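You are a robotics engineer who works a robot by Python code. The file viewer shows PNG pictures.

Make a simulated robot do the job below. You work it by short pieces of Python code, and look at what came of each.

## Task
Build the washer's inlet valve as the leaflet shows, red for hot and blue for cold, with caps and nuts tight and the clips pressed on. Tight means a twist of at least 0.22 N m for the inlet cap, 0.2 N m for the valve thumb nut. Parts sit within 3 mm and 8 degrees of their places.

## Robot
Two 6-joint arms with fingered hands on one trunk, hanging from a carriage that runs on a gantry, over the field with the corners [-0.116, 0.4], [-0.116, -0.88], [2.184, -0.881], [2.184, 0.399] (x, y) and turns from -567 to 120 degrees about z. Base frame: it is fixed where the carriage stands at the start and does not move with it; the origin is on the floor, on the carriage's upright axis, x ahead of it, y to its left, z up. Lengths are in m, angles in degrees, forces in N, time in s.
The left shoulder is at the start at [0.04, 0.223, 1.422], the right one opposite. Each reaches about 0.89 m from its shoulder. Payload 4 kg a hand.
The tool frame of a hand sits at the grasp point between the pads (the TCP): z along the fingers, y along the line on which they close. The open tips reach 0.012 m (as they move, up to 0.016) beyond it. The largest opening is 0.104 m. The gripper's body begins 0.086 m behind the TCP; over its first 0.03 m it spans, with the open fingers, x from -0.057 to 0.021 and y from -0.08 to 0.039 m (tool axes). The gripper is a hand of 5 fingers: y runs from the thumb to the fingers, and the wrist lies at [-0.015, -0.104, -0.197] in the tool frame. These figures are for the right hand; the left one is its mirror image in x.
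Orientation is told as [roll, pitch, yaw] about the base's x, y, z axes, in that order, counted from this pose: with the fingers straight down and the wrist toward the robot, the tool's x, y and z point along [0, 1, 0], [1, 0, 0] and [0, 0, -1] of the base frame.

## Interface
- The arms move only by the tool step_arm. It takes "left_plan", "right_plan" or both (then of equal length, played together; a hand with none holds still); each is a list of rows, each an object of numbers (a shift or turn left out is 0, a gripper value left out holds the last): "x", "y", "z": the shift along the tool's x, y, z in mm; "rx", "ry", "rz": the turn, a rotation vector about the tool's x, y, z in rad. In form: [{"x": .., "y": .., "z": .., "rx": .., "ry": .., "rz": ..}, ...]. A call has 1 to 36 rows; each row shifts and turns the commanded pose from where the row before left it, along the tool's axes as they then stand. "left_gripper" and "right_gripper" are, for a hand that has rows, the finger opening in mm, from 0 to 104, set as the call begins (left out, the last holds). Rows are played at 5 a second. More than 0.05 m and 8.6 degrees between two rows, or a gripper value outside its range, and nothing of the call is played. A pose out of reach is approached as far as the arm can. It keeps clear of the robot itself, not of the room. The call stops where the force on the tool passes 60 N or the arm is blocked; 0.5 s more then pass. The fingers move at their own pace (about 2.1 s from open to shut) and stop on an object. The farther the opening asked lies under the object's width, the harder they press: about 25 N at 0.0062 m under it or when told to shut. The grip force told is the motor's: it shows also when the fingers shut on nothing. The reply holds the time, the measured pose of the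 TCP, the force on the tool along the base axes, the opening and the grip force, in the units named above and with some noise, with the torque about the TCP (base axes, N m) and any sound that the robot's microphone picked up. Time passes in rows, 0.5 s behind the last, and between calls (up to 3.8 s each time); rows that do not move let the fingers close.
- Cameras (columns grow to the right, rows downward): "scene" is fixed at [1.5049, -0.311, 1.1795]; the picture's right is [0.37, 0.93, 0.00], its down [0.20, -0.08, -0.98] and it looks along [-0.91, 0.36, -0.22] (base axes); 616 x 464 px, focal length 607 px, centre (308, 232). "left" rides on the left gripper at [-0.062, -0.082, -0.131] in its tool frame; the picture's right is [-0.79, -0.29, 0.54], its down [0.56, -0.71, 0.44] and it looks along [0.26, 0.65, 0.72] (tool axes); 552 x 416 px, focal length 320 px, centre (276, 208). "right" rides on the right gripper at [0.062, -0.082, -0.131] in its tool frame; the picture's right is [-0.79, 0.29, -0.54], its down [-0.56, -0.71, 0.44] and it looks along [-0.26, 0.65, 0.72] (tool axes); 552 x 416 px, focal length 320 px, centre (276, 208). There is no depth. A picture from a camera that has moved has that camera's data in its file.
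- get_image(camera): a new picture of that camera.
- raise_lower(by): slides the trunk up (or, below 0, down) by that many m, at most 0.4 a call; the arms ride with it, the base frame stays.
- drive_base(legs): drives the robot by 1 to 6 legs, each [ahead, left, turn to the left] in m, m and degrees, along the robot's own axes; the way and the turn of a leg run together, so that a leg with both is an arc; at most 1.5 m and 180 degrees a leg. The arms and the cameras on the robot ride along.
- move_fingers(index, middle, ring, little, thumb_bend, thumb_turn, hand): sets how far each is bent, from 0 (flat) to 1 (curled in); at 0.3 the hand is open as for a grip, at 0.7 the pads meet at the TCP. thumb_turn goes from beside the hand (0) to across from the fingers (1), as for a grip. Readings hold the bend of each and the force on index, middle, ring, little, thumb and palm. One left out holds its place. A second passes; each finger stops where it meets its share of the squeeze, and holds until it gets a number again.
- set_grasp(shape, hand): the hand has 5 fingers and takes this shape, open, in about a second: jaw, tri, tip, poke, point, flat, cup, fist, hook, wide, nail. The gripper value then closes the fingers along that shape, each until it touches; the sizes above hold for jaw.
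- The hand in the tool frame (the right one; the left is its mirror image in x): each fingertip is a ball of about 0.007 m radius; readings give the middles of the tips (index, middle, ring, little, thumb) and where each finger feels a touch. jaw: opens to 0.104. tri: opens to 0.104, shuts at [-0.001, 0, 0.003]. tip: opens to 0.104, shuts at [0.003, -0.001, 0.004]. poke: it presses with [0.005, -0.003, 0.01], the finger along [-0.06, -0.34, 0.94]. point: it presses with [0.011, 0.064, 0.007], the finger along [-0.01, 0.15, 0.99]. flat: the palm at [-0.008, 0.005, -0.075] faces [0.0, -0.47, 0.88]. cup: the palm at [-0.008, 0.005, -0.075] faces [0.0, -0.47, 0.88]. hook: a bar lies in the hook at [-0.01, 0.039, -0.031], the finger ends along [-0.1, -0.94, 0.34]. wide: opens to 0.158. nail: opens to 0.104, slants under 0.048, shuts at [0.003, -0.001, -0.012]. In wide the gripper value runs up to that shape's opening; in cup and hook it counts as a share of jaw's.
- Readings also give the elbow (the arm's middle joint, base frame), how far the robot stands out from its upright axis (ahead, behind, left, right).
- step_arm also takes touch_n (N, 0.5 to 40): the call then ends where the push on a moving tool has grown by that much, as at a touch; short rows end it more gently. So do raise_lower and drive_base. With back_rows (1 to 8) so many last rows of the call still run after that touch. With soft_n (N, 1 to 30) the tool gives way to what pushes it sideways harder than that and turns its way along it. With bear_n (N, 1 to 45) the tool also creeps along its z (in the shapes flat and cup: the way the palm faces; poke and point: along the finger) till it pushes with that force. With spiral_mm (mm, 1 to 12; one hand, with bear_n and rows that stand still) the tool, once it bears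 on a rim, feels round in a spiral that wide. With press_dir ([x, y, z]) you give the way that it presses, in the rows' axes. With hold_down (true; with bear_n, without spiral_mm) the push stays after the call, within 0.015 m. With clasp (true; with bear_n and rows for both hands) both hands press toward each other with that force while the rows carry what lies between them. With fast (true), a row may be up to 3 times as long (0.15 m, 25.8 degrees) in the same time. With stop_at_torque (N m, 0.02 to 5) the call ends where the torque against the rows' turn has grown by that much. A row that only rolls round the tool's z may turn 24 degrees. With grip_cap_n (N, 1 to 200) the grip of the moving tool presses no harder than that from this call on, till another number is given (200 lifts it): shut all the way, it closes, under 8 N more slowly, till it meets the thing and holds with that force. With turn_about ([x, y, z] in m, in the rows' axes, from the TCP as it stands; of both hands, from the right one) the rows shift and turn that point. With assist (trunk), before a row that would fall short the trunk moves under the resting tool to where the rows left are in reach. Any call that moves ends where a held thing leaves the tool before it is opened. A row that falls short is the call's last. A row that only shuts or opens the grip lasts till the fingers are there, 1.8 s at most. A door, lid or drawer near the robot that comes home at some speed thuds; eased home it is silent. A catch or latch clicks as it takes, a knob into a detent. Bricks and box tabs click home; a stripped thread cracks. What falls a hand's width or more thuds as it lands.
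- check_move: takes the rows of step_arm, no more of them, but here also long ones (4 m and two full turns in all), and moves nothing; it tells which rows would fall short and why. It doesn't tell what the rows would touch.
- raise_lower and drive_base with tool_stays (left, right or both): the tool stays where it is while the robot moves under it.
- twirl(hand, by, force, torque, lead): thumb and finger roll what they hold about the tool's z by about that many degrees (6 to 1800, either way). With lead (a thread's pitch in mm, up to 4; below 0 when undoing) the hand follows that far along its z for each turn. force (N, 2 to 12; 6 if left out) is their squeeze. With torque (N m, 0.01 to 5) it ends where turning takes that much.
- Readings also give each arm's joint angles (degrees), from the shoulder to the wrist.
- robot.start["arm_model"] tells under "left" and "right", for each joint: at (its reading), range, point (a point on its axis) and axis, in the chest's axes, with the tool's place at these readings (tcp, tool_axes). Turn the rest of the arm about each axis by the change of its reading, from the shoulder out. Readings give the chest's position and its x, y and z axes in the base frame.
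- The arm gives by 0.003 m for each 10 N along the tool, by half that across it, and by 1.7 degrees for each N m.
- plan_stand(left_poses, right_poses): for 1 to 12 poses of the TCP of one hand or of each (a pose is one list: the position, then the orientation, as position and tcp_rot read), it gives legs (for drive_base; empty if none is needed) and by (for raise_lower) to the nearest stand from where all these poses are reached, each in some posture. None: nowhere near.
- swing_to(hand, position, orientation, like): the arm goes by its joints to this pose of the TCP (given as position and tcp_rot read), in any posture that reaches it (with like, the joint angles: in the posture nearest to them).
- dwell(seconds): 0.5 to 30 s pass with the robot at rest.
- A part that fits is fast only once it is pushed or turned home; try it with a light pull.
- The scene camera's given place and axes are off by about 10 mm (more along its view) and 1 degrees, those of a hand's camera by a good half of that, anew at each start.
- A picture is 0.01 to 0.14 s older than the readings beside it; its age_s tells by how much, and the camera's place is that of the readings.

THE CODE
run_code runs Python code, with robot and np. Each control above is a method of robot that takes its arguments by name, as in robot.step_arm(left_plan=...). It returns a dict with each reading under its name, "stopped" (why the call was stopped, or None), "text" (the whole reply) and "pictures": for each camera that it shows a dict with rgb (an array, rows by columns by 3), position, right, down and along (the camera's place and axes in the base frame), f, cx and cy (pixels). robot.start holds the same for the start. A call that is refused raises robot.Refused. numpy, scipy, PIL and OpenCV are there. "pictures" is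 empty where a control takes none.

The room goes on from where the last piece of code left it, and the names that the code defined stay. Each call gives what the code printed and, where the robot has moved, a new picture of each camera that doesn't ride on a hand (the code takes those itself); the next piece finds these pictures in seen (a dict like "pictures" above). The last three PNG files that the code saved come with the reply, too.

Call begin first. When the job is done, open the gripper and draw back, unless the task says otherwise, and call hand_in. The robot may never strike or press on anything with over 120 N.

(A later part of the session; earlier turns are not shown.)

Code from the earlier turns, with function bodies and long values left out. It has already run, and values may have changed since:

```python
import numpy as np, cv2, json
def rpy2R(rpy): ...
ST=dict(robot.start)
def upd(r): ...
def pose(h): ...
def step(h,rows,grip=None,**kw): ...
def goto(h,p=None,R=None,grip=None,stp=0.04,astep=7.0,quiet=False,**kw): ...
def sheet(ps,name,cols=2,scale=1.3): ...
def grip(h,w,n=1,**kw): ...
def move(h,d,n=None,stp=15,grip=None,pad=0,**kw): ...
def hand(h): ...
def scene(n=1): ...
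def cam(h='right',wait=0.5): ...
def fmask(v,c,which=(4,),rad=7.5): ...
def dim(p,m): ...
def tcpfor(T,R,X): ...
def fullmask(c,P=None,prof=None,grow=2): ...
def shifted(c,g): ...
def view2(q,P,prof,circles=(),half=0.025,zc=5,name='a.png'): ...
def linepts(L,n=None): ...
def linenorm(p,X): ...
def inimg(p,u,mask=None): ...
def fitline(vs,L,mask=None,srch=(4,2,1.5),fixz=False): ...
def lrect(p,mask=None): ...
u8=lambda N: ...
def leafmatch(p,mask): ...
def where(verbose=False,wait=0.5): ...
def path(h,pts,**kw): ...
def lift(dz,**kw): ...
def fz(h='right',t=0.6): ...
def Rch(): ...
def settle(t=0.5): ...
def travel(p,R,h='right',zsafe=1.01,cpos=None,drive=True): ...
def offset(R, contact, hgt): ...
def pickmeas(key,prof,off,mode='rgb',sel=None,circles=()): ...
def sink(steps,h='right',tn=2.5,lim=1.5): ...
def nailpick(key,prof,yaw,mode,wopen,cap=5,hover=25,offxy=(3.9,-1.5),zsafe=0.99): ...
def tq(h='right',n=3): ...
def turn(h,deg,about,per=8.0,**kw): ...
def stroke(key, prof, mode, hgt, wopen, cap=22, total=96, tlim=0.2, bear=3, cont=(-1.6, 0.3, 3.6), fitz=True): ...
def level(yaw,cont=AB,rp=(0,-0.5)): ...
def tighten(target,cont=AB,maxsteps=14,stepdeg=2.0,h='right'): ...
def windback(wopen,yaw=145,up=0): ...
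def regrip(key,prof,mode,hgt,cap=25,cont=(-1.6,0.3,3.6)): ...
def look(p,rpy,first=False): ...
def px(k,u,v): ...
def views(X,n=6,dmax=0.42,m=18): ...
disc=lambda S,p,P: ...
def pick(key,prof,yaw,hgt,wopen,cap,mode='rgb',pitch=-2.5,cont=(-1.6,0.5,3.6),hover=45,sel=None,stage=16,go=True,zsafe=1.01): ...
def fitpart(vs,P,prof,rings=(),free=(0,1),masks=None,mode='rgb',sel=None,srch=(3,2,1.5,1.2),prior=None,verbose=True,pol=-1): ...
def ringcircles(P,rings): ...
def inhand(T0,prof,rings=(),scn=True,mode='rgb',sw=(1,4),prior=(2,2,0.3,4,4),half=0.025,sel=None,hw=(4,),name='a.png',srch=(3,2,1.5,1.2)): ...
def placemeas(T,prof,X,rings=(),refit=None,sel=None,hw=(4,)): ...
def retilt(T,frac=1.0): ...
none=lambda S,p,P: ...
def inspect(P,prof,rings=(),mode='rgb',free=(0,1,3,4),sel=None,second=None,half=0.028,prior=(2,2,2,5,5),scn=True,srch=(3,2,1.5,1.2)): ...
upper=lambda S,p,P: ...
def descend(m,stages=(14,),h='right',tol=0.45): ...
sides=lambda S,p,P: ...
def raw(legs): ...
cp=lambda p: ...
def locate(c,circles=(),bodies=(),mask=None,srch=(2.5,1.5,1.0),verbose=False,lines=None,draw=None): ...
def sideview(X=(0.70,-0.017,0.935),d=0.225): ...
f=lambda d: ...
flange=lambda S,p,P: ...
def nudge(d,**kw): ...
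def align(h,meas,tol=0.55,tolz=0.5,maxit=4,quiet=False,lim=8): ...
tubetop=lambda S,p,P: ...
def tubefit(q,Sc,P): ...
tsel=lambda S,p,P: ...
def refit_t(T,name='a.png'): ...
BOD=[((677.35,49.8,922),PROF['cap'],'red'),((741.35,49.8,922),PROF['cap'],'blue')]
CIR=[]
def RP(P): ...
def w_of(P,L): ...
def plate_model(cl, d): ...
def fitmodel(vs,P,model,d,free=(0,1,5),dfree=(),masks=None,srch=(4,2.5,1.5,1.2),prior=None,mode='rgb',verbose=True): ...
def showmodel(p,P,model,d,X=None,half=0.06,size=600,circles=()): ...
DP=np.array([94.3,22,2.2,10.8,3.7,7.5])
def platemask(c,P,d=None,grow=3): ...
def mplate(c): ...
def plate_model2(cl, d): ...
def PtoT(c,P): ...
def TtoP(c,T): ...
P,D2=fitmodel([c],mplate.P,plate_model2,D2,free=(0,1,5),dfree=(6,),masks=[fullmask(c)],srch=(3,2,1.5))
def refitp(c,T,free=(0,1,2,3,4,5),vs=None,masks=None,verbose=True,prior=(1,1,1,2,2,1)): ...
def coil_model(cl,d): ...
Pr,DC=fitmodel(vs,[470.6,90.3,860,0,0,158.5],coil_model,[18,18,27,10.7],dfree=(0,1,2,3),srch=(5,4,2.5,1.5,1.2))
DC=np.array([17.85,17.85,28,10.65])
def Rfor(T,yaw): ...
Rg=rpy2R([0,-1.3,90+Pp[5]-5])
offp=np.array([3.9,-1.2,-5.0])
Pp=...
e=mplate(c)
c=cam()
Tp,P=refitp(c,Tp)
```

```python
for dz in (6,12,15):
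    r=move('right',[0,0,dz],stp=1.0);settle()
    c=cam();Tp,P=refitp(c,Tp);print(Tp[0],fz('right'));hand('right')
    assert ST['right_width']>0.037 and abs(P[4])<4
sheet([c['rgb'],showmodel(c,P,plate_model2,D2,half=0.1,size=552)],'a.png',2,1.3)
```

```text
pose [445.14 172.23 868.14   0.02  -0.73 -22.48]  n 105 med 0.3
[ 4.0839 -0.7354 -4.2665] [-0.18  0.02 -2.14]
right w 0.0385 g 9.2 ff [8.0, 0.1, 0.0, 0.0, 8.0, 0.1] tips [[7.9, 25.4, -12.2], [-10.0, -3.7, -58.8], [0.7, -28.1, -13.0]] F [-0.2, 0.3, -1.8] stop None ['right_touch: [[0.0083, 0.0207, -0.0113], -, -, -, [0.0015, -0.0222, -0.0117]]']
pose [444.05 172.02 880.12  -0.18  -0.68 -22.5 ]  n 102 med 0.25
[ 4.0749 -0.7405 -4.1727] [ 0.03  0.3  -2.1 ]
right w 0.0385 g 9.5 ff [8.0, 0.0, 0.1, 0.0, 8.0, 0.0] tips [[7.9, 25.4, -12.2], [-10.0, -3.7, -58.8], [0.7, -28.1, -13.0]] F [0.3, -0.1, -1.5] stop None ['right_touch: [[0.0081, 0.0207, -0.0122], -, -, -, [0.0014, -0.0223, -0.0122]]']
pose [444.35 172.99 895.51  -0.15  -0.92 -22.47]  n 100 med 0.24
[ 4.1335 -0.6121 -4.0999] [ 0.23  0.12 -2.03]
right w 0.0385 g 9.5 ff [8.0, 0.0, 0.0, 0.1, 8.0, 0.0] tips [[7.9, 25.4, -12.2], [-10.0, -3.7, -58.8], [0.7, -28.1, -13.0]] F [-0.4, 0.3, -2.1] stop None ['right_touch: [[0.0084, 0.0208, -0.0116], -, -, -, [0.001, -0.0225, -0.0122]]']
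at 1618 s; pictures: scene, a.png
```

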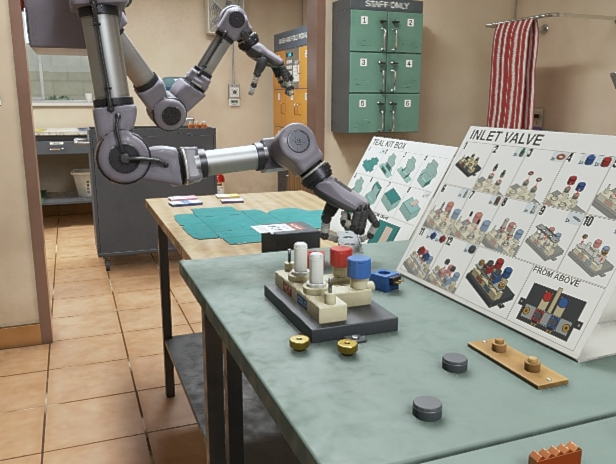

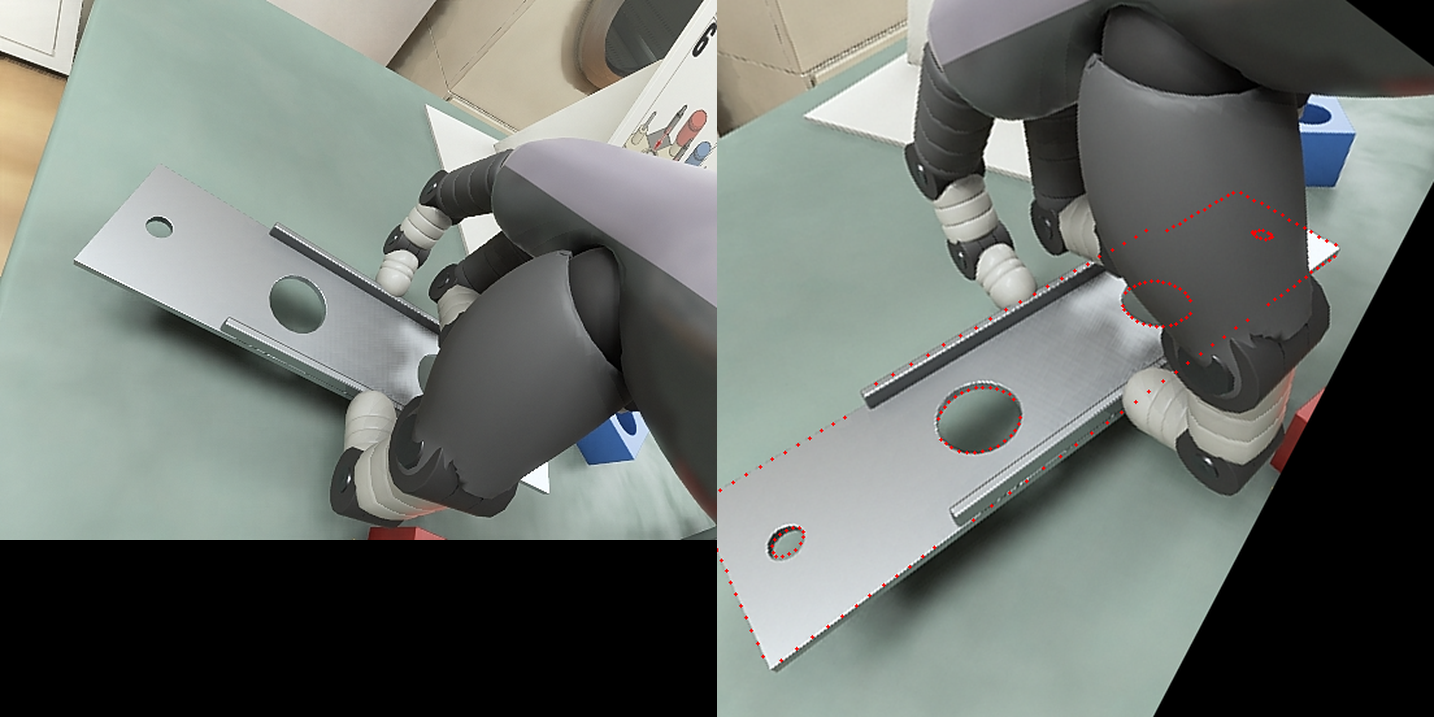

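```python
d=Pr[:3]-P[:3];d[2]=0
r=move('right',d,n=36);settle();hand('right')
c=cam();Tp,P=refitp(c,Tp);print(Tp[0])
assert ST['right_width']>0.037
d=Pr[:3]-P[:3];d[2]=0;print(d)
if np.hypot(*d[:2])>1.5: move('right',d,stp=1);settle()
F0=fz('right')
r=move('right',[0,0,-(P[2]-889.5)],stp=1.0);settle()
for i in range(6):
    F=fz('right');print(ST['right_position'],F)
    if F[2]>F0[2]+1.6: break
    lift(-0.8)
c=cam();Tp,P=refitp(c,Tp);hand('right')
sheet([showmodel(c,P,plate_model2,D2,half=0.1,size=700),showmodel(c,Pr,coil_model,DC,half=0.06,size=700)],'a.png',2,1)
```

```text
right w 0.0382 g 9.1 ff [7.9, 0.0, 0.1, 0.1, 8.1, 0.0] tips [[7.9, 25.4, -12.2], [-10.0, -3.7, -58.8], [0.7, -28.1, -13.0]] F [-0.7, 0.4, -2.3] stop None ['right_touch: [[0.0086, 0.0216, -0.0117], -, -, -, [0.0009, -0.0219, -0.0124]]']
pose [470.61  89.5  893.4   -0.05  -1.32 -22.48]  n 99 med 0.23
[ 4.028  -0.5514 -3.9403]
[ 0.3006 -0.1717  0.    ]
[0.4757, 0.0872, 0.8848] [-0.07 -0.09 -2.03]
[0.4753, 0.0881, 0.8849] [-0.03 -0.02 -1.72]
[0.4749, 0.0887, 0.8845] [ 0.23 -0.31 -1.44]
[0.4748, 0.0888, 0.8843] [ 0.38 -0.03 -0.07]
pose [470.62  90.09 887.89  -0.08  -0.14 -22.54]  n 94 med 0.26
right w 0.0385 g 9.2 ff [8.4, 0.1, 0.0, 0.1, 8.2, 0.1] tips [[7.9, 25.4, -12.2], [-10.0, -3.7, -58.8], [0.7, -28.1, -13.0]] F [0.5, -0.7, -0.7] stop None ['right_touch: [[0.008, 0.0224, -0.0117], -, -, -, [0.0007, -0.0223, -0.0124]]']
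at 1634 s; pictures: scene, a.png
```

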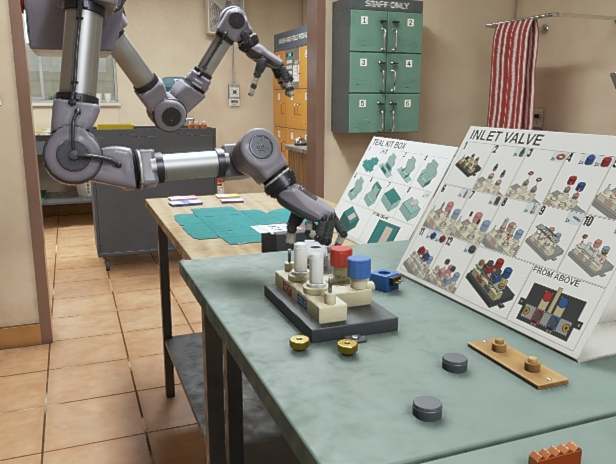

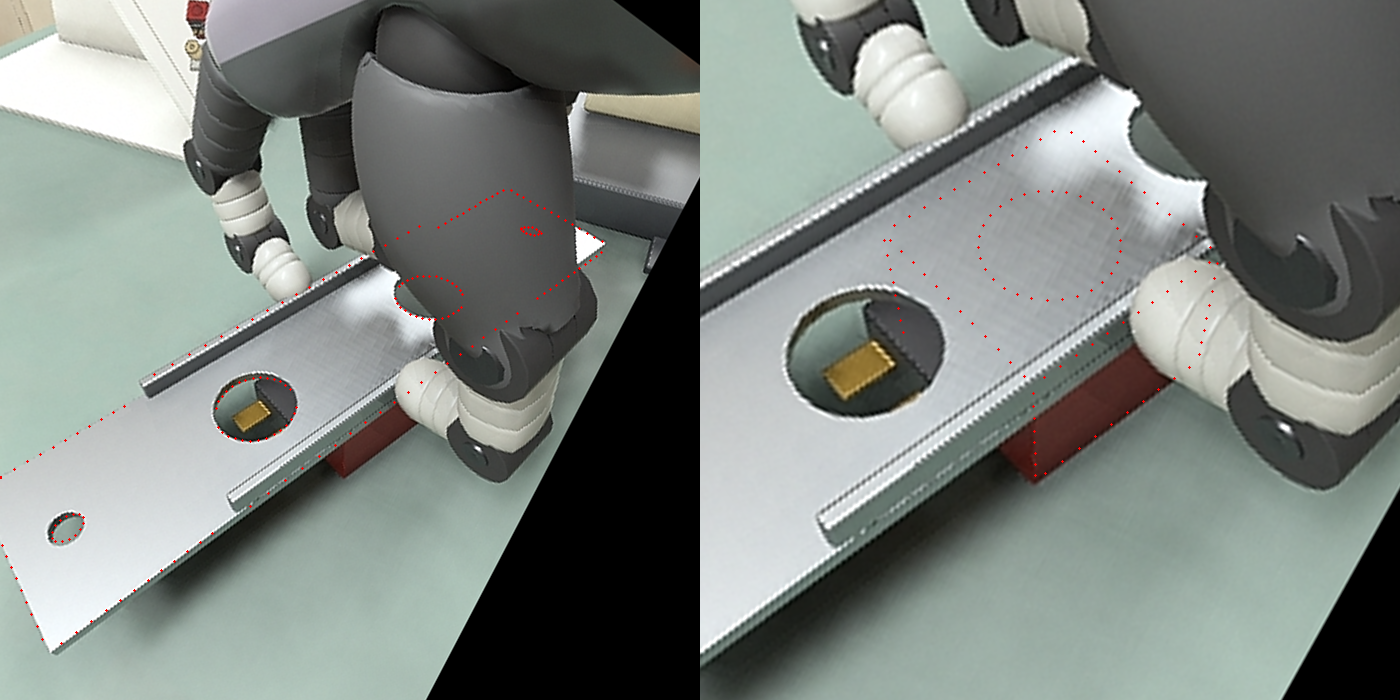

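```python
grip('right',52,4);hand('right');lift(45)
c1=cam();Pp=fitmodel([c1],[470.6,90,888,0,0,-22.5],plate_model,DP,masks=[fullmask(c1)],srch=(4,3,2,1.5))
upd(robot.set_grasp(shape='tri',hand='right'));grip('right',52,4);hand('right')
Rg=rpy2R([0,-1.0,90+Pp[5]]);offp=offset(Rg,(-1.5,0,3.6),4.5)
settle();goto('right',(Pp[:3]-Rg@offp+[0,0,22])/1000,Rg,stp=0.015);settle()
c=cam();e=mplate(c);print(e)
sheet([showmodel(c,mplate.P,plate_model,DP,half=0.1,size=700),showmodel(c,mplate.P,plate_model,DP,X=w_of(mplate.P,[-50,0,0]),half=0.04,size=700)],'a.png',2,1)
```

```text
right w 0.0522 g 0.0 ff [0.1, 0.0, 0.1, 0.0, 0.0, 0.0] tips [[9.5, 31.9, -9.1], [-10.0, -4.4, -47.1], [1.0, -33.9, -9.3]] F [-0.4, 0.5, 0.0] stop None []
pose [471.72  90.38 888.     0.     0.   -21.84]  n 112 med 0.22
right w 0.0525 g 0.0 ff [0.1, 0.0, 0.0, 0.0, 0.0, 0.1] tips [[9.5, 33.2, 4.7], [-9.9, 32.5, 3.8], [-0.4, -34.0, 3.9]] F [-0.1, 0.3, 0.1] stop None []
right t 1641.2 p [0.4695, 0.0898, 0.9171] rot [0.0, -0.9, 67.9] F [-0.4, 0.0, -0.2] w 0.053 g 0.0 stop None
pose [471.47  90.24 888.     0.     0.   -21.77]  n 106 med 0.2
[  0.709    1.7594 -21.4101]
at 1642 s; pictures: scene, a.png
```

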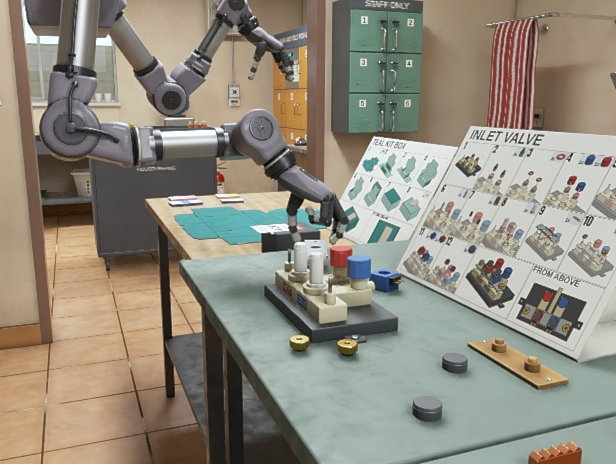

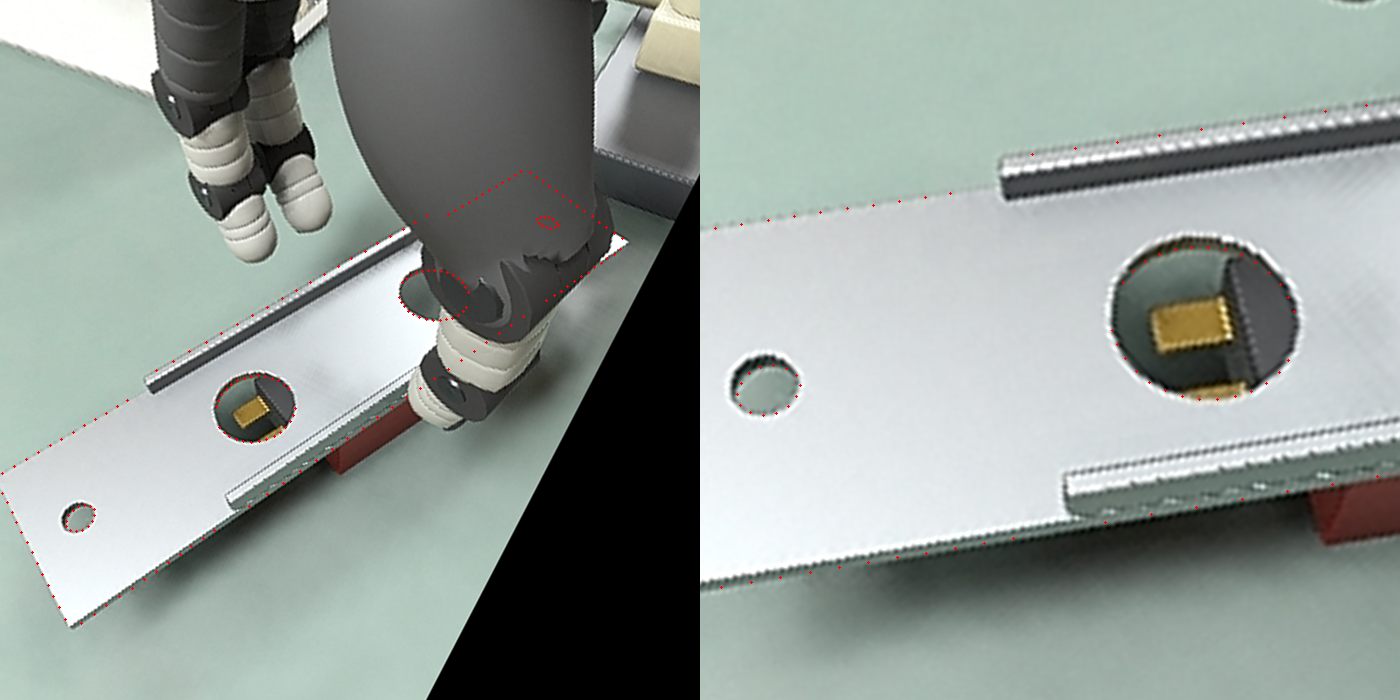

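```python
P_,d_=fitmodel([c,c1],mplate.P,plate_model,[94.2,22,3,10.9,3.8,8.8],dfree=(0,1,2,3,4,5),masks=[fullmask(c),fullmask(c1)],srch=(1.5,1.2))
Pp=mplate.P.copy();offp=offset(Rg,(-1.5,0,3.6),4.8)
nudge(e);r=lift(-12,touch_n=3);print(r['stopped'])
for i in range(3):
    c=cam();e=mplate(c);print(e)
    if np.abs(e[:2]).max()<0.6: break
    nudge(np.where(np.abs(e[:2])<0.6,0,e[:2]))
r=lift(e[2],touch_n=3);print(r['stopped']);hand('right')
c=cam();e=mplate(c);print(e)
sheet([showmodel(c,mplate.P,plate_model,DP,half=0.06,size=700)],'a.png',1,1)
```

```text
pose [471.49  90.34 888.     0.     0.   -21.72] dims [94.13 21.99  2.5  10.79  3.84  7.49] n 224 med 0.21
None
pose [471.72  90.95 888.     0.     0.   -21.88]  n 103 med 0.3
[-0.8336  0.3488 -9.9104]
pose [470.28  90.15 888.     0.     0.   -21.8 ]  n 107 med 0.23
[ 0.1493 -0.2953 -8.7352]
None
right w 0.053 g 0.1 ff [0.0, 0.0, 0.0, 0.0, 0.0, 0.0] tips [[9.5, 33.2, 4.7], [-9.9, 32.5, 3.8], [-0.4, -34.0, 3.9]] F [0.5, 0.4, 0.2] stop None []
pose [471.54  91.29 888.     0.     0.   -21.74]  n 111 med 0.23
[ 0.1987  0.1916 -0.6638]
at 1648 s; pictures: scene, a.png
```

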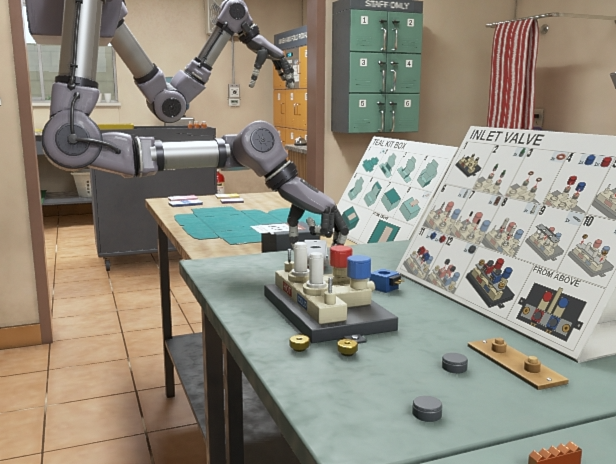

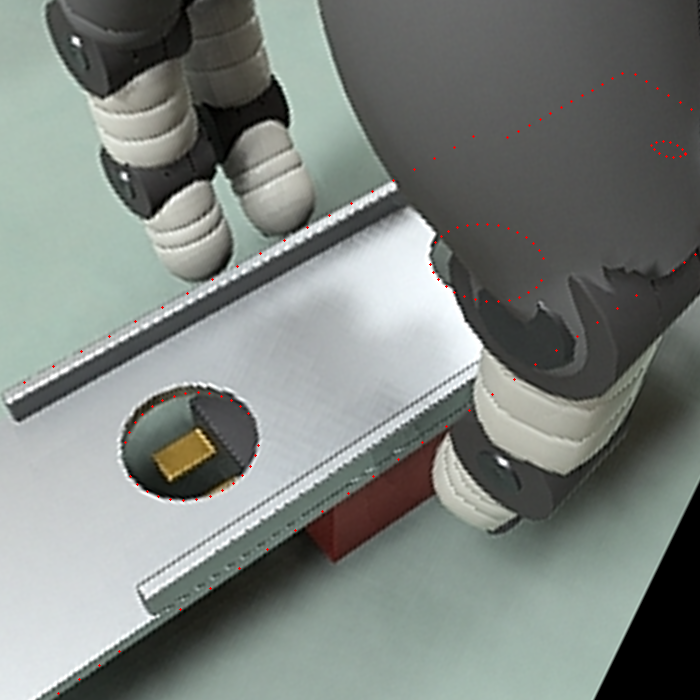

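```python
lift(-0.8);c=cam();e=mplate(c);print(e)
r=grip('right',0,5,grip_cap_n=5);hand('right')
r=grip('right',0,4,grip_cap_n=12);hand('right')
DP=np.array([94.2,22,2.6,10.85,3.8,7.8]);D2=np.r_[DP,0.975]
c=cam();P,D2=fitmodel([c],mplate.P,plate_model2,D2,free=(0,1,5),dfree=(6,),masks=[fullmask(c)],srch=(3,2,1.5));Tp=PtoT(c,P);print(Tp[0])
move('right',[0,0,6],stp=1);settle();c=cam();Tp,P=refitp(c,Tp);print(Tp[0],fz('right'));hand('right')
for dz in (8,-8,8):
    lift(dz);c=cam();Tp,P=refitp(c,Tp);print(Tp[0],ST['right_width'],ST['right_finger forces'])
sheet([showmodel(c,P,plate_model2,D2,half=0.1,size=700)],'a.png',1,1)
```

```text
pose [471.23  90.12 888.     0.     0.   -21.92]  n 101 med 0.25
[ 0.1636  0.3457 -0.3497]
right w 0.0411 g 5.2 ff [3.0, 1.8, 0.0, 0.1, 4.7, 0.0] tips [[8.5, 26.3, 3.4], [-10.0, 27.5, 2.6], [-0.2, -29.0, 2.7]] F [1.0, -0.3, 0.6] stop None ['right_touch: [[0.0085, 0.0213, 0.0041], [-0.0097, 0.0213, 0.0021], -, -, [0.0003, -0.0231, 0.0031]]']
right w 0.0379 g 11.9 ff [6.4, 5.6, 0.0, 0.0, 12.0, 0.0] tips [[8.5, 26.3, 3.4], [-9.6, 25.9, 3.6], [-0.6, -28.3, 2.7]] F [0.0, 0.3, -0.5] stop None ['right_touch: [[0.0085, 0.0208, 0.0041], [-0.0097, 0.0205, 0.0038], -, -, [-0.0002, -0.0231, 0.0034]]']
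pose [471.17  89.81 888.     0.     0.   -21.76] dims [94.2  22.    2.6  10.85  3.8   7.8   0.97] n 106 med 0.21
[-1.7273 -0.0827  8.6587]
pose [471.23  89.34 893.14   0.56   1.28 -22.04]  n 108 med 0.18
[-1.5025 -0.2934  8.6064] [-0.14 -0.29 -2.73]
right w 0.0379 g 12.0 ff [6.6, 5.3, 0.0, 0.1, 11.9, 0.0] tips [[8.5, 26.3, 3.4], [-9.6, 25.9, 3.6], [-0.6, -28.3, 2.7]] F [-0.3, 0.9, -2.5] stop None ['right_touch: [[0.0084, 0.0209, 0.0034], [-0.0096, 0.0211, 0.0045], -, -, [-0.0003, -0.0232, 0.0035]]']
pose [472.12  89.41 901.37   0.62   1.05 -22.15]  n 112 med 0.21
[-1.4495 -0.1504  8.8078] 0.0379 [6.5, 5.3, 0.0, 0.1, 11.9, 0.0]
pose [472.17  89.02 893.4   -0.26  -0.3  -22.42]  n 117 med 0.22
[-1.5632 -0.1661  8.8075] 0.037 [5.7, 6.1, 0.1, 0.0, 11.7, 0.0]
pose [470.83  90.18 901.57  -0.81  -0.47 -22.36]  n 116 med 0.22
[-1.6867 -0.3745  8.6454] 0.037 [5.7, 6.1, 0.0, 0.1, 11.8, 0.0]
at 1659 s; pictures: scene, a.png
```

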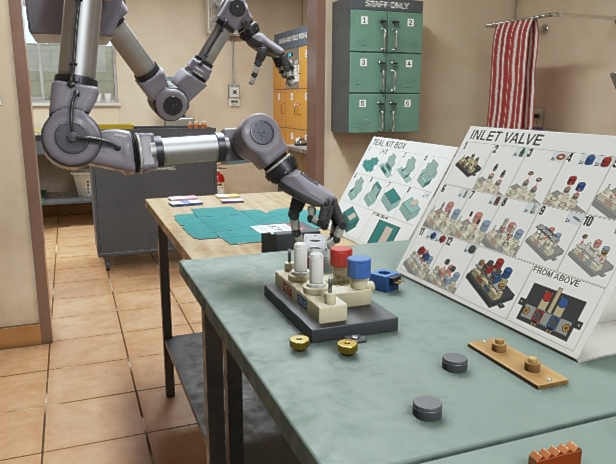

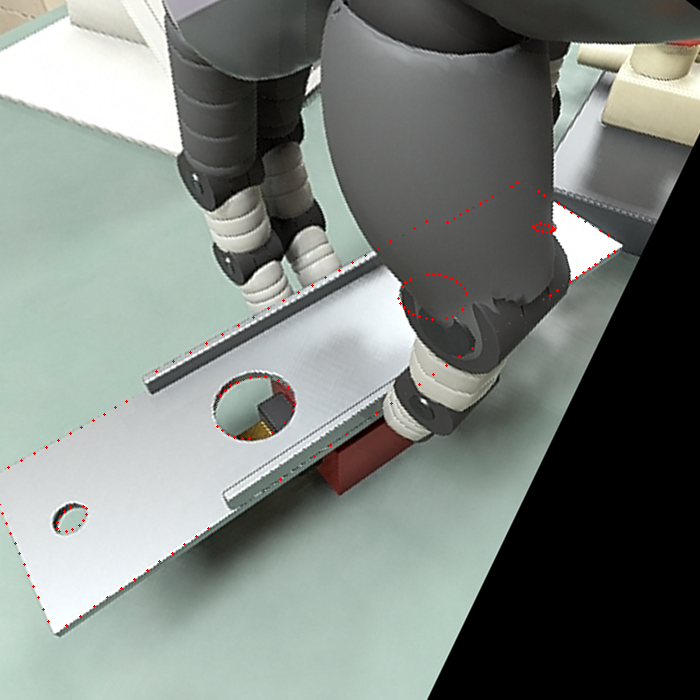

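```python
settle();goto('right',pose('right')[0],Rfor(Tp,0),astep=2.5);settle()
move('right',[0,0,980-P[2]],n=32);settle();hand('right')
c=cam();Tp,P=refitp(c,Tp);print(Tp[0]);assert ST['right_width']>0.036 and P[2]>976
XP=np.array([709.35,-17.25,920.])
r=nudge((XP-P[:3])*0.2);hand('right');c=cam();Tp,P=refitp(c,Tp);print(Tp[0]);assert ST['right_width']>0.036
r=nudge(XP-P[:3]);print(r['stopped']);hand('right')
c=cam();q=locate(c,CIR,BOD,mask=platemask(c,TtoP(c,Tp)),verbose=True,draw='b.png');S=scene(3)
Tp,P=refitp(q,Tp);print(Tp[0])
sheet([showmodel(q,P,plate_model2,D2,half=0.1,size=700),showmodel(S,P,plate_model2,D2,half=0.08,size=700)],'a.png',2,1)
```

```text
right t 1662.1 p [0.4699, 0.0893, 0.9109] rot [0.6, -1.5, 90.3] F [-0.4, 0.2, -1.9] w 0.037 g 12.4 stop None
right w 0.037 g 11.6 ff [5.8, 6.0, 0.0, 0.0, 11.7, 0.0] tips [[7.1, 26.0, 4.7], [-9.6, 25.9, 3.6], [-0.6, -28.3, 2.7]] F [-0.1, 0.1, -1.7] stop None ['right_touch: [[0.0084, 0.0209, 0.004], [-0.0098, 0.0215, 0.0046], -, -, [0.0005, -0.0241, 0.0027]]']
pose [471.02  91.23 977.59   0.77  -0.23  -0.12]  n 116 med 0.21
[-1.4368 -0.0976  9.0466]
right w 0.037 g 11.8 ff [5.6, 6.0, 0.0, 0.0, 11.6, 0.1] tips [[7.1, 26.0, 4.7], [-9.6, 25.9, 3.6], [-0.6, -28.3, 2.7]] F [0.4, -0.7, -2.5] stop None ['right_touch: [[0.0073, 0.0211, 0.003], [-0.0098, 0.0204, 0.0045], -, -, [-0.0003, -0.0229, 0.0035]]']
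pose [520.    68.85 977.12   0.97  -0.33  -0.17]  n 115 med 0.18
[-1.4025 -0.0159  9.0935]
None
right w 0.037 g 11.7 ff [5.7, 5.9, 0.0, 0.1, 11.7, 0.0] tips [[7.1, 26.0, 4.7], [-9.6, 25.9, 3.6], [-0.6, -28.3, 2.7]] F [0.5, 0.4, -1.2] stop None ['right_touch: [[0.0077, 0.0204, 0.004], [-0.01, 0.0214, 0.0039], -, -, [-0.0003, -0.023, 0.0031]]']
corr [0.24 0.87 0.14] rot [ 0.067  0.043 -0.038] edges 96 med 0.11 leaf 99
pose [714.04 -11.72 977.57   0.82  -0.27   0.13]  n 109 med 0.15
[-1.5046 -0.1822  8.7744]
at 1674 s; pictures: scene, b.png, a.png
```

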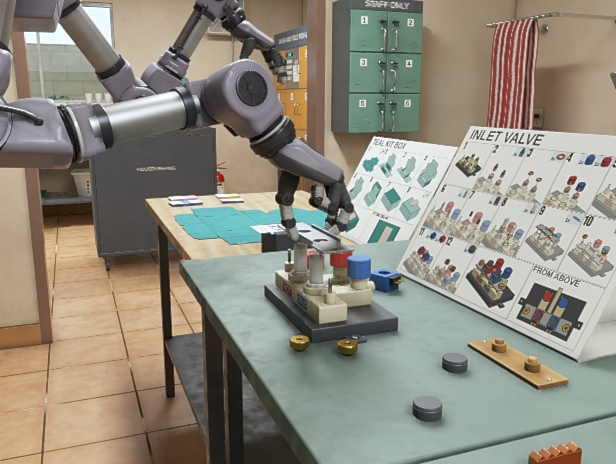

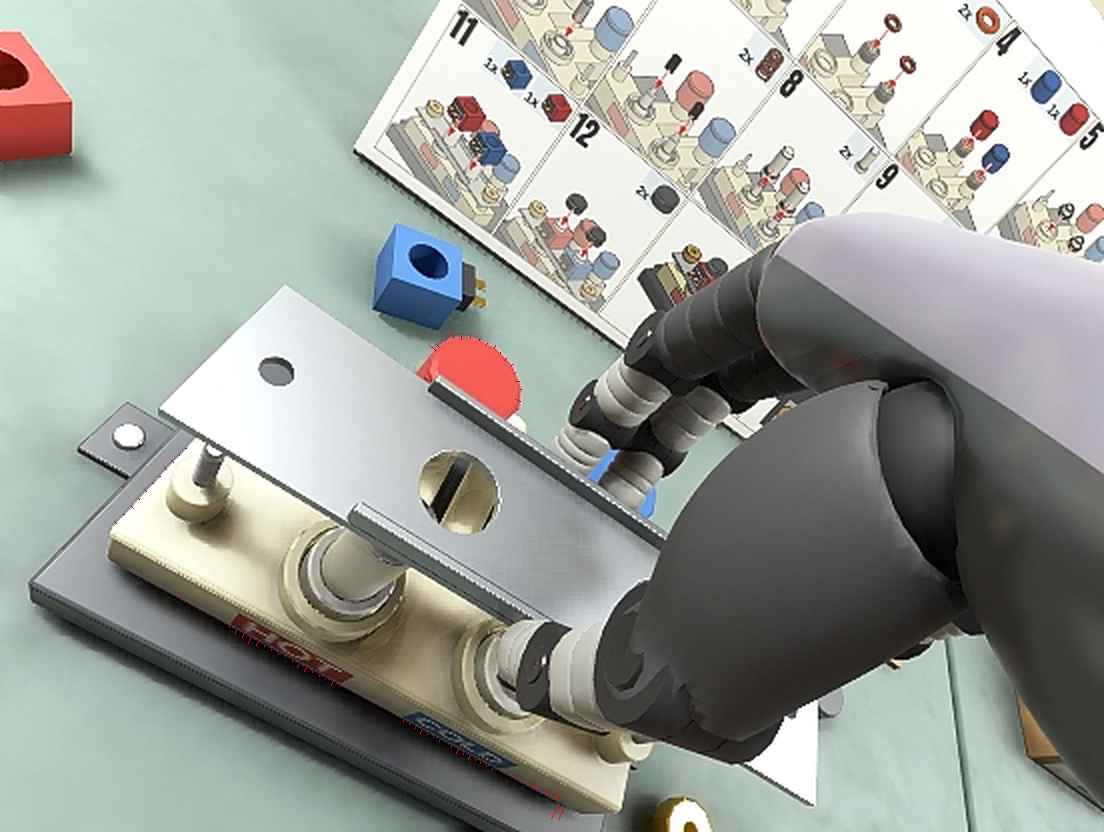

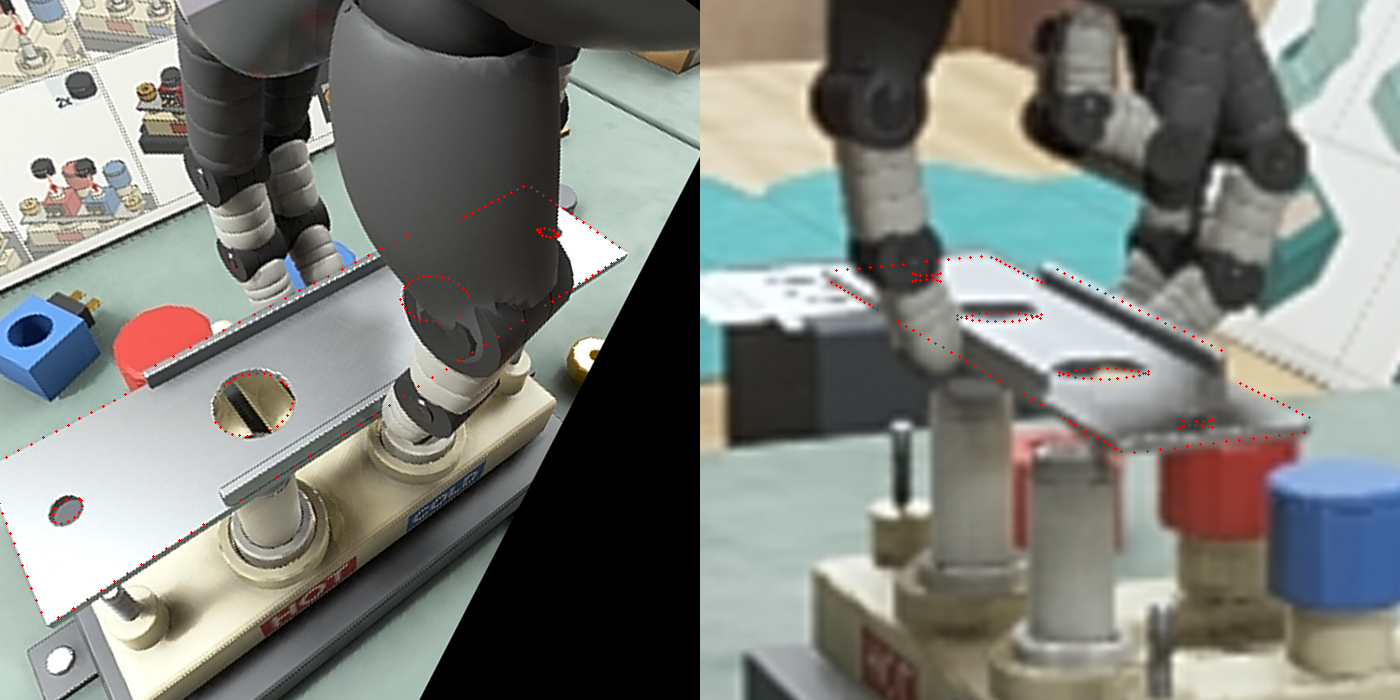

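```python
def mplace(z):
    def f(c):
        global Tp
        q=locate(c,CIR,BOD,mask=platemask(c,TtoP(c,Tp)));Tp,P=refitp(q,Tp,verbose=False,prior=(0.7,0.7,0.4,2,2,1));f.q,f.P=q,P
        print('   P',np.round(P,2),np.round(Tp[0],2))
        return np.r_[XP[:2],z]-P[:3]
    return f
m=mplace(966);c,e=align('right',m,tol=0.55,tolz=0.7)
S=scene(4);P=m.P;q=m.q
P2=fitmodel([q,S],P,plate_model2,D2,free=(0,1,2,3,4,5),masks=[fullmask(q),fmask(S,q,(0,1,4))],srch=(2,1.5,1.2),prior=(1,1,1,2,2,1))
tc=[(0.6774,-0.0169,0.9613,0.009),(0.7418,-0.0175,0.9613,0.009)]
sheet([showmodel(q,P,plate_model2,D2,X=[0.677,-0.017,0.962],half=0.04,size=700,circles=tc),showmodel(S,P,plate_model2,D2,half=0.06,size=700,circles=tc)],'a.png',2,1)
```

```text
P [714.16 -11.77 977.56   0.83  -0.21   0.15] [-1.52 -0.18  8.8 ]
  err [ -4.81  -5.48 -11.56]
   P [708.94 -16.54 966.15   0.69  -0.15   0.17] [-1.58 -0.26  8.76]
  err [ 0.41 -0.71 -0.15]
   P [708.93 -17.53 966.23   0.74  -0.22   0.16] [-1.56 -0.24  8.84]
  err [ 0.42  0.28 -0.23]
pose [709.18 -17.86 966.64  -0.1    0.21   0.38]  n 253 med 0.25
at 1678 s; pictures: scene, a.png
```

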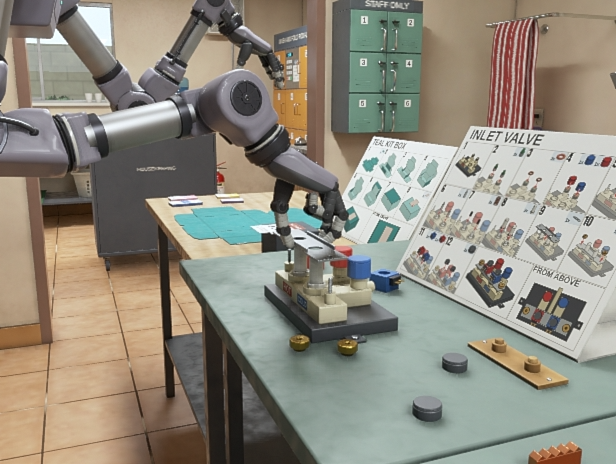

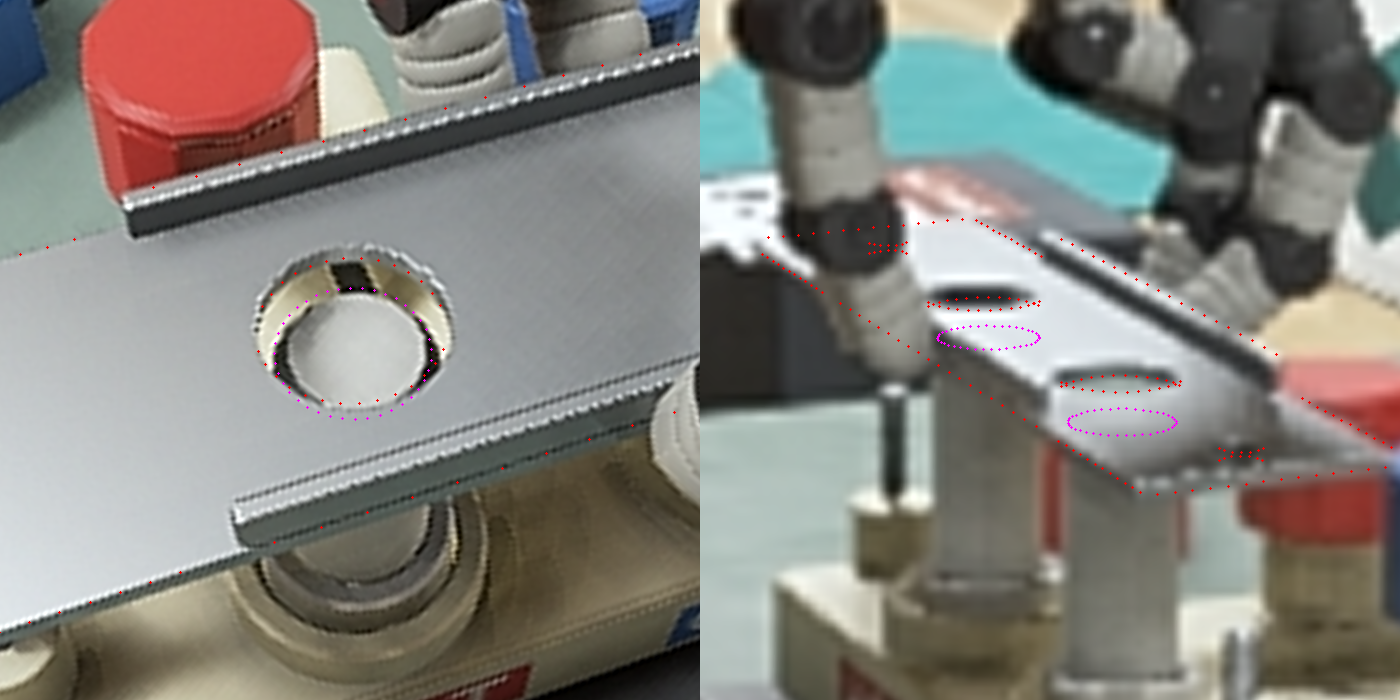

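```python
def sink2(steps,lim=1.2,tn=3.5,F0=None):
    F0=fz('right',1.0) if F0 is None else F0
    for dz in steps:
        r=lift(dz,touch_n=tn);F=fz('right');print(dz,r['stopped'],ST['right_position'],np.round(F-F0,2),ST['right_finger forces'],ST['right_wrist_torque'])
        if r['stopped'] or F[2]-F0[2]>lim: return False
    return True
F0=fz('right',1.0);print(F0)
ok=sink2([-3,-1.5,-1.5,-1.5,-2,-3,-4,-4],F0=F0)
c=cam();e=m(c);print(ok,e);q,P=m.q,m.P;S=scene(3)
sc=[(0.6273,-0.0172,0.940,0.0029),(0.7914,-0.01725,0.940,0.0029)]
sheet([showmodel(q,P,plate_model2,D2,X=[0.655,-0.017,P[2]/1000],half=0.05,size=700,circles=sc),showmodel(S,P,plate_model2,D2,half=0.06,size=700,circles=sc)],'a.png',2,1)
```

```text
[ 0.02 -0.18 -1.95]
-3 None [0.7072, -0.0181, 0.9722] [-0.04 -0.02 -0.03] [5.6, 5.8, 0.1, 0.1, 11.5, 0.1] [0.0, -0.04, 0.04]
-1.5 None [0.7077, -0.0179, 0.9707] [ 0.08  0.03 -0.15] [5.6, 5.8, 0.0, 0.0, 11.5, 0.0] [0.0, -0.02, -0.03]
-1.5 None [0.7071, -0.018, 0.9692] [-0.12  0.44  0.12] [5.6, 5.9, 0.0, 0.1, 11.4, 0.0] [0.0, 0.02, -0.01]
-1.5 None [0.7074, -0.0174, 0.9676] [-0.19  0.09 -0.39] [5.9, 5.5, 0.0, 0.1, 11.7, 0.1] [-0.03, -0.02, -0.01]
-2 None [0.7076, -0.018, 0.9665] [-0.18  0.17  0.24] [6.0, 5.6, 0.0, 0.0, 11.7, 0.1] [-0.01, -0.02, 0.01]
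-3 None [0.7067, -0.0177, 0.9626] [-0.15 -0.28 -0.25] [6.3, 5.1, 0.1, 0.0, 11.3, 0.0] [0.0, -0.01, 0.01]
-4 None [0.7076, -0.0185, 0.9577] [-0.08  0.28 -0.33] [5.8, 5.4, 0.0, 0.0, 11.2, 0.0] [0.01, 0.01, -0.01]
-4 None [0.7078, -0.018, 0.9546] [0.15 0.05 0.16] [6.2, 5.5, 0.0, 0.1, 11.6, 0.0] [0.0, -0.03, 0.03]
   P [708.79 -17.45 945.49   0.99  -0.26   0.57] [-1.76  0.03  8.74]
True [ 0.5562  0.1965 20.5108]
at 1692 s; pictures: scene, a.png
```

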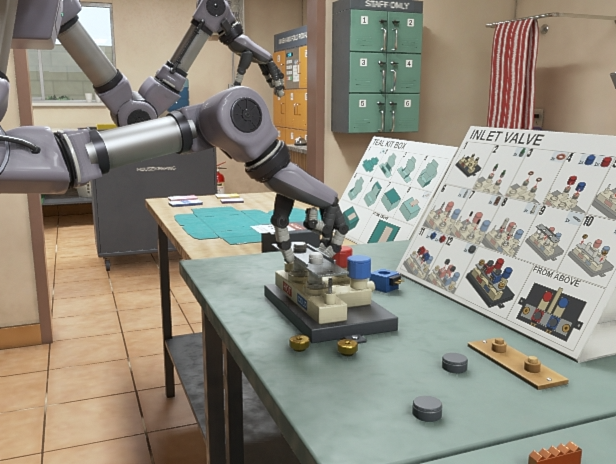

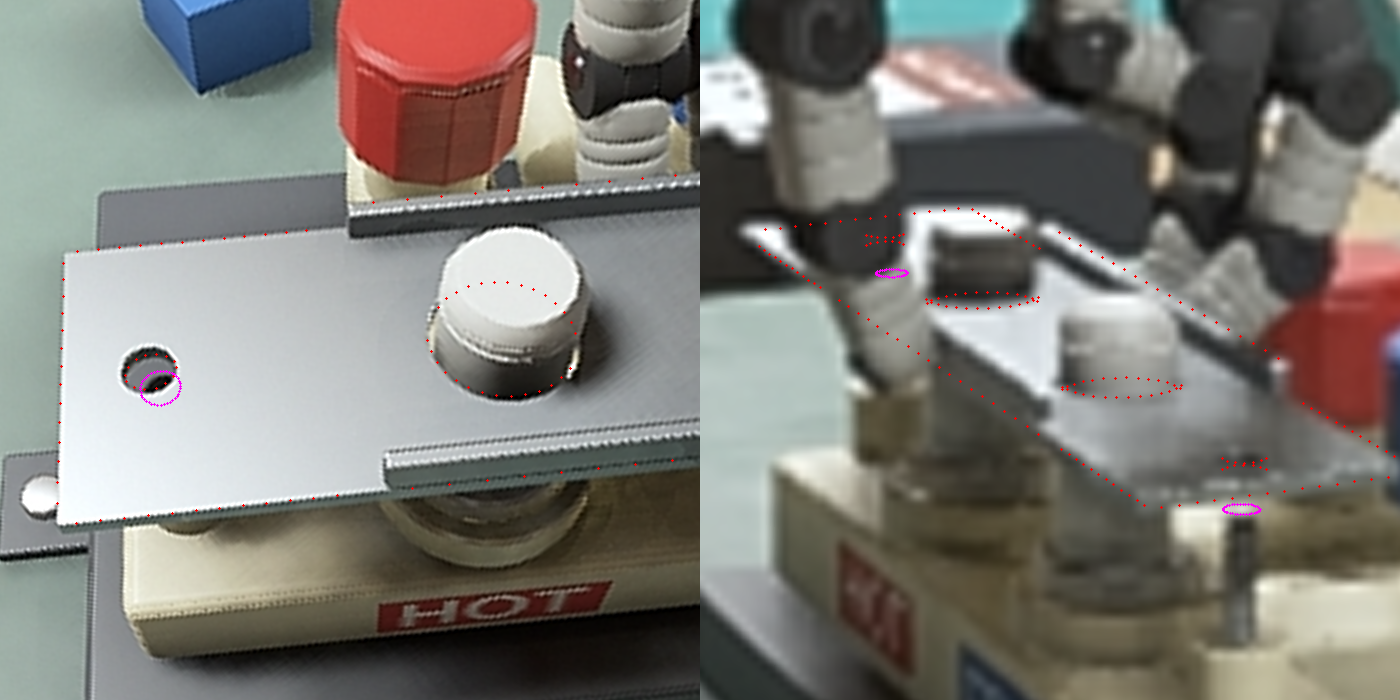

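```python
def yawby(deg,about=(-1.6,0,8.7),h='right',**kw):
    ax=pose(h)[1].T@np.array([0,0,1.]);rv=ax*np.radians(deg)
    return step(h,[dict(rx=float(rv[0]),ry=float(rv[1]),rz=float(rv[2]))],turn_about=[float(a)/1000 for a in about],**kw)
r=yawby(-0.65);print(r['right_ft_force'],r['right_position'],r['right_tcp_rot']);settle()
m=mplace(943)
c=cam();e=m(c);print(e,fz('right')-F0);q,P=m.q,m.P;S=scene(3)
P2=fitmodel([q,S],P,plate_model2,D2,free=(0,1,2,3,4,5),masks=[fullmask(q),fmask(S,q,(0,1,4))],srch=(2,1.5,1.2),prior=(1,1,1,2,2,1))
sheet([showmodel(q,P,plate_model2,D2,X=[0.655,-0.017,P[2]/1000],half=0.05,size=700,circles=sc),showmodel(S,P,plate_model2,D2,half=0.06,size=700,circles=sc)],'a.png',2,1)
```

```text
[-0.1, -0.4, -0.9] [0.7078, -0.0181, 0.955] [0.8, -1.5, 90.0]
   P [708.54 -17.4  945.66   1.2    1.41  -0.28] [-1.48  0.15  8.79]
[ 0.8105  0.1545 -2.6571] [ 0.1   0.12 -0.01]
pose [708.36 -17.17 945.5    1.97   0.97  -0.45]  n 235 med 0.28
at 1694 s; pictures: scene, a.png
```

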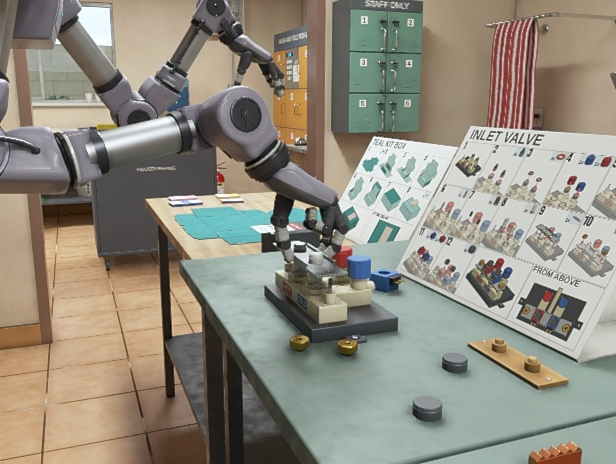

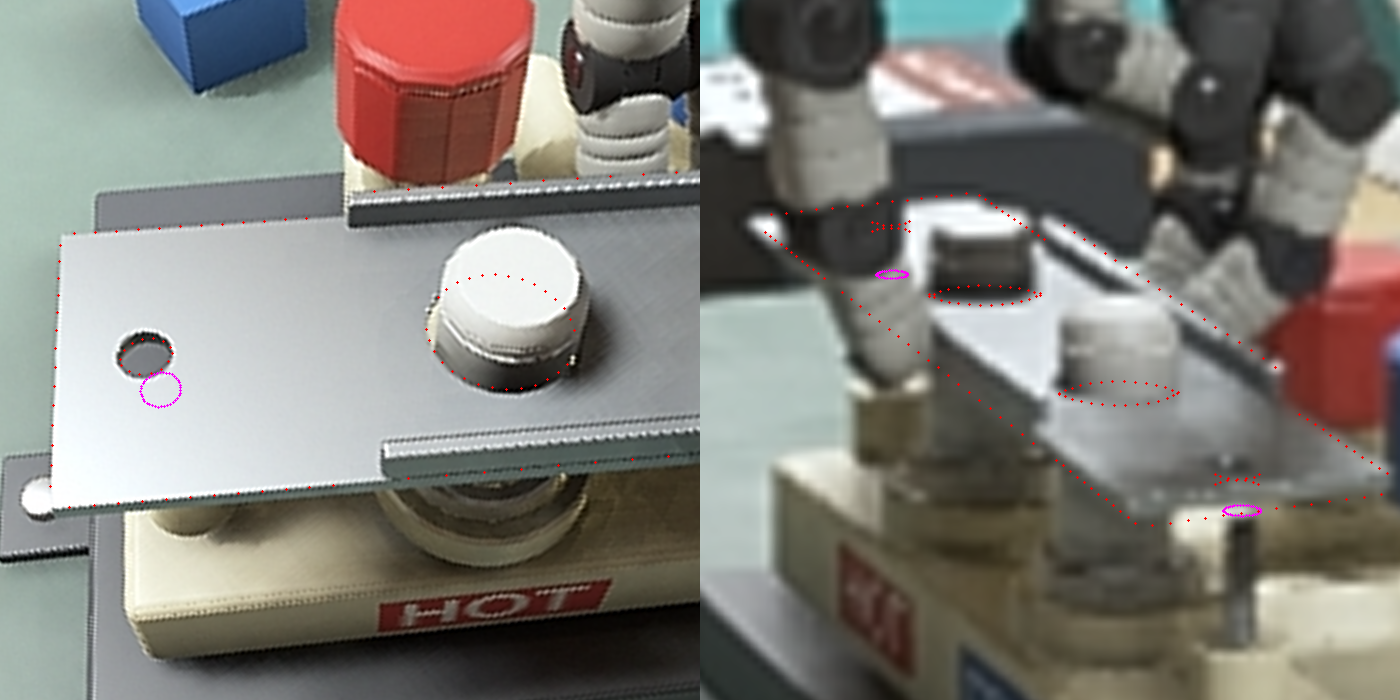

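```python
nudge([1,0,0]);c=cam();e=m(c);print(e,fz('right')-F0)
ok=sink2([-2.5,-1.5,-1.5,-1.5,-1.5,-2],F0=F0,lim=0.9)
c=cam();e=m(c);print(ok,e);q,P=m.q,m.P;S=scene(3)
sheet([showmodel(q,P,plate_model2,D2,X=[0.655,-0.017,P[2]/1000],half=0.05,size=700,circles=sc),showmodel(S,P,plate_model2,D2,half=0.06,size=700,circles=sc)],'a.png',2,1)
```

```text
P [709.48 -17.41 945.46   1.78   0.15  -0.44] [-1.42  0.13  8.91]
[-0.1332  0.1648 -2.4613] [ 0.2  -0.02 -0.47]
-2.5 None [0.7095, -0.0187, 0.9532] [-0.18  0.13 -0.19] [6.2, 6.0, 0.1, 0.0, 12.4, 0.0] [0.03, -0.03, -0.03]
-1.5 None [0.7081, -0.0174, 0.9509] [-0.39 -0.14 -0.24] [5.6, 5.6, 0.0, 0.0, 11.2, 0.0] [0.02, -0.02, 0.02]
-1.5 None [0.7081, -0.0182, 0.9502] [0.   0.07 0.01] [6.3, 5.9, 0.0, 0.1, 12.3, 0.0] [-0.01, -0.01, 0.02]
-1.5 None [0.7085, -0.0175, 0.9466] [0.03 0.35 0.24] [5.6, 5.9, 0.0, 0.0, 11.3, 0.0] [-0.01, -0.01, 0.0]
-1.5 None [0.708, -0.0186, 0.9472] [0.12 0.48 0.25] [5.9, 6.6, 0.1, 0.0, 12.1, 0.0] [0.02, -0.02, 0.05]
-2 None [0.7087, -0.0176, 0.945] [-0.2   0.19  0.46] [5.9, 6.0, 0.0, 0.0, 11.7, 0.1] [0.01, -0.03, 0.01]
   P [709.54 -18.06 935.53   1.42  -2.94  -0.63] [-1.8  -0.55  8.89]
True [-0.186   0.8066  7.4732]
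at 1706 s; pictures: scene, a.png
```

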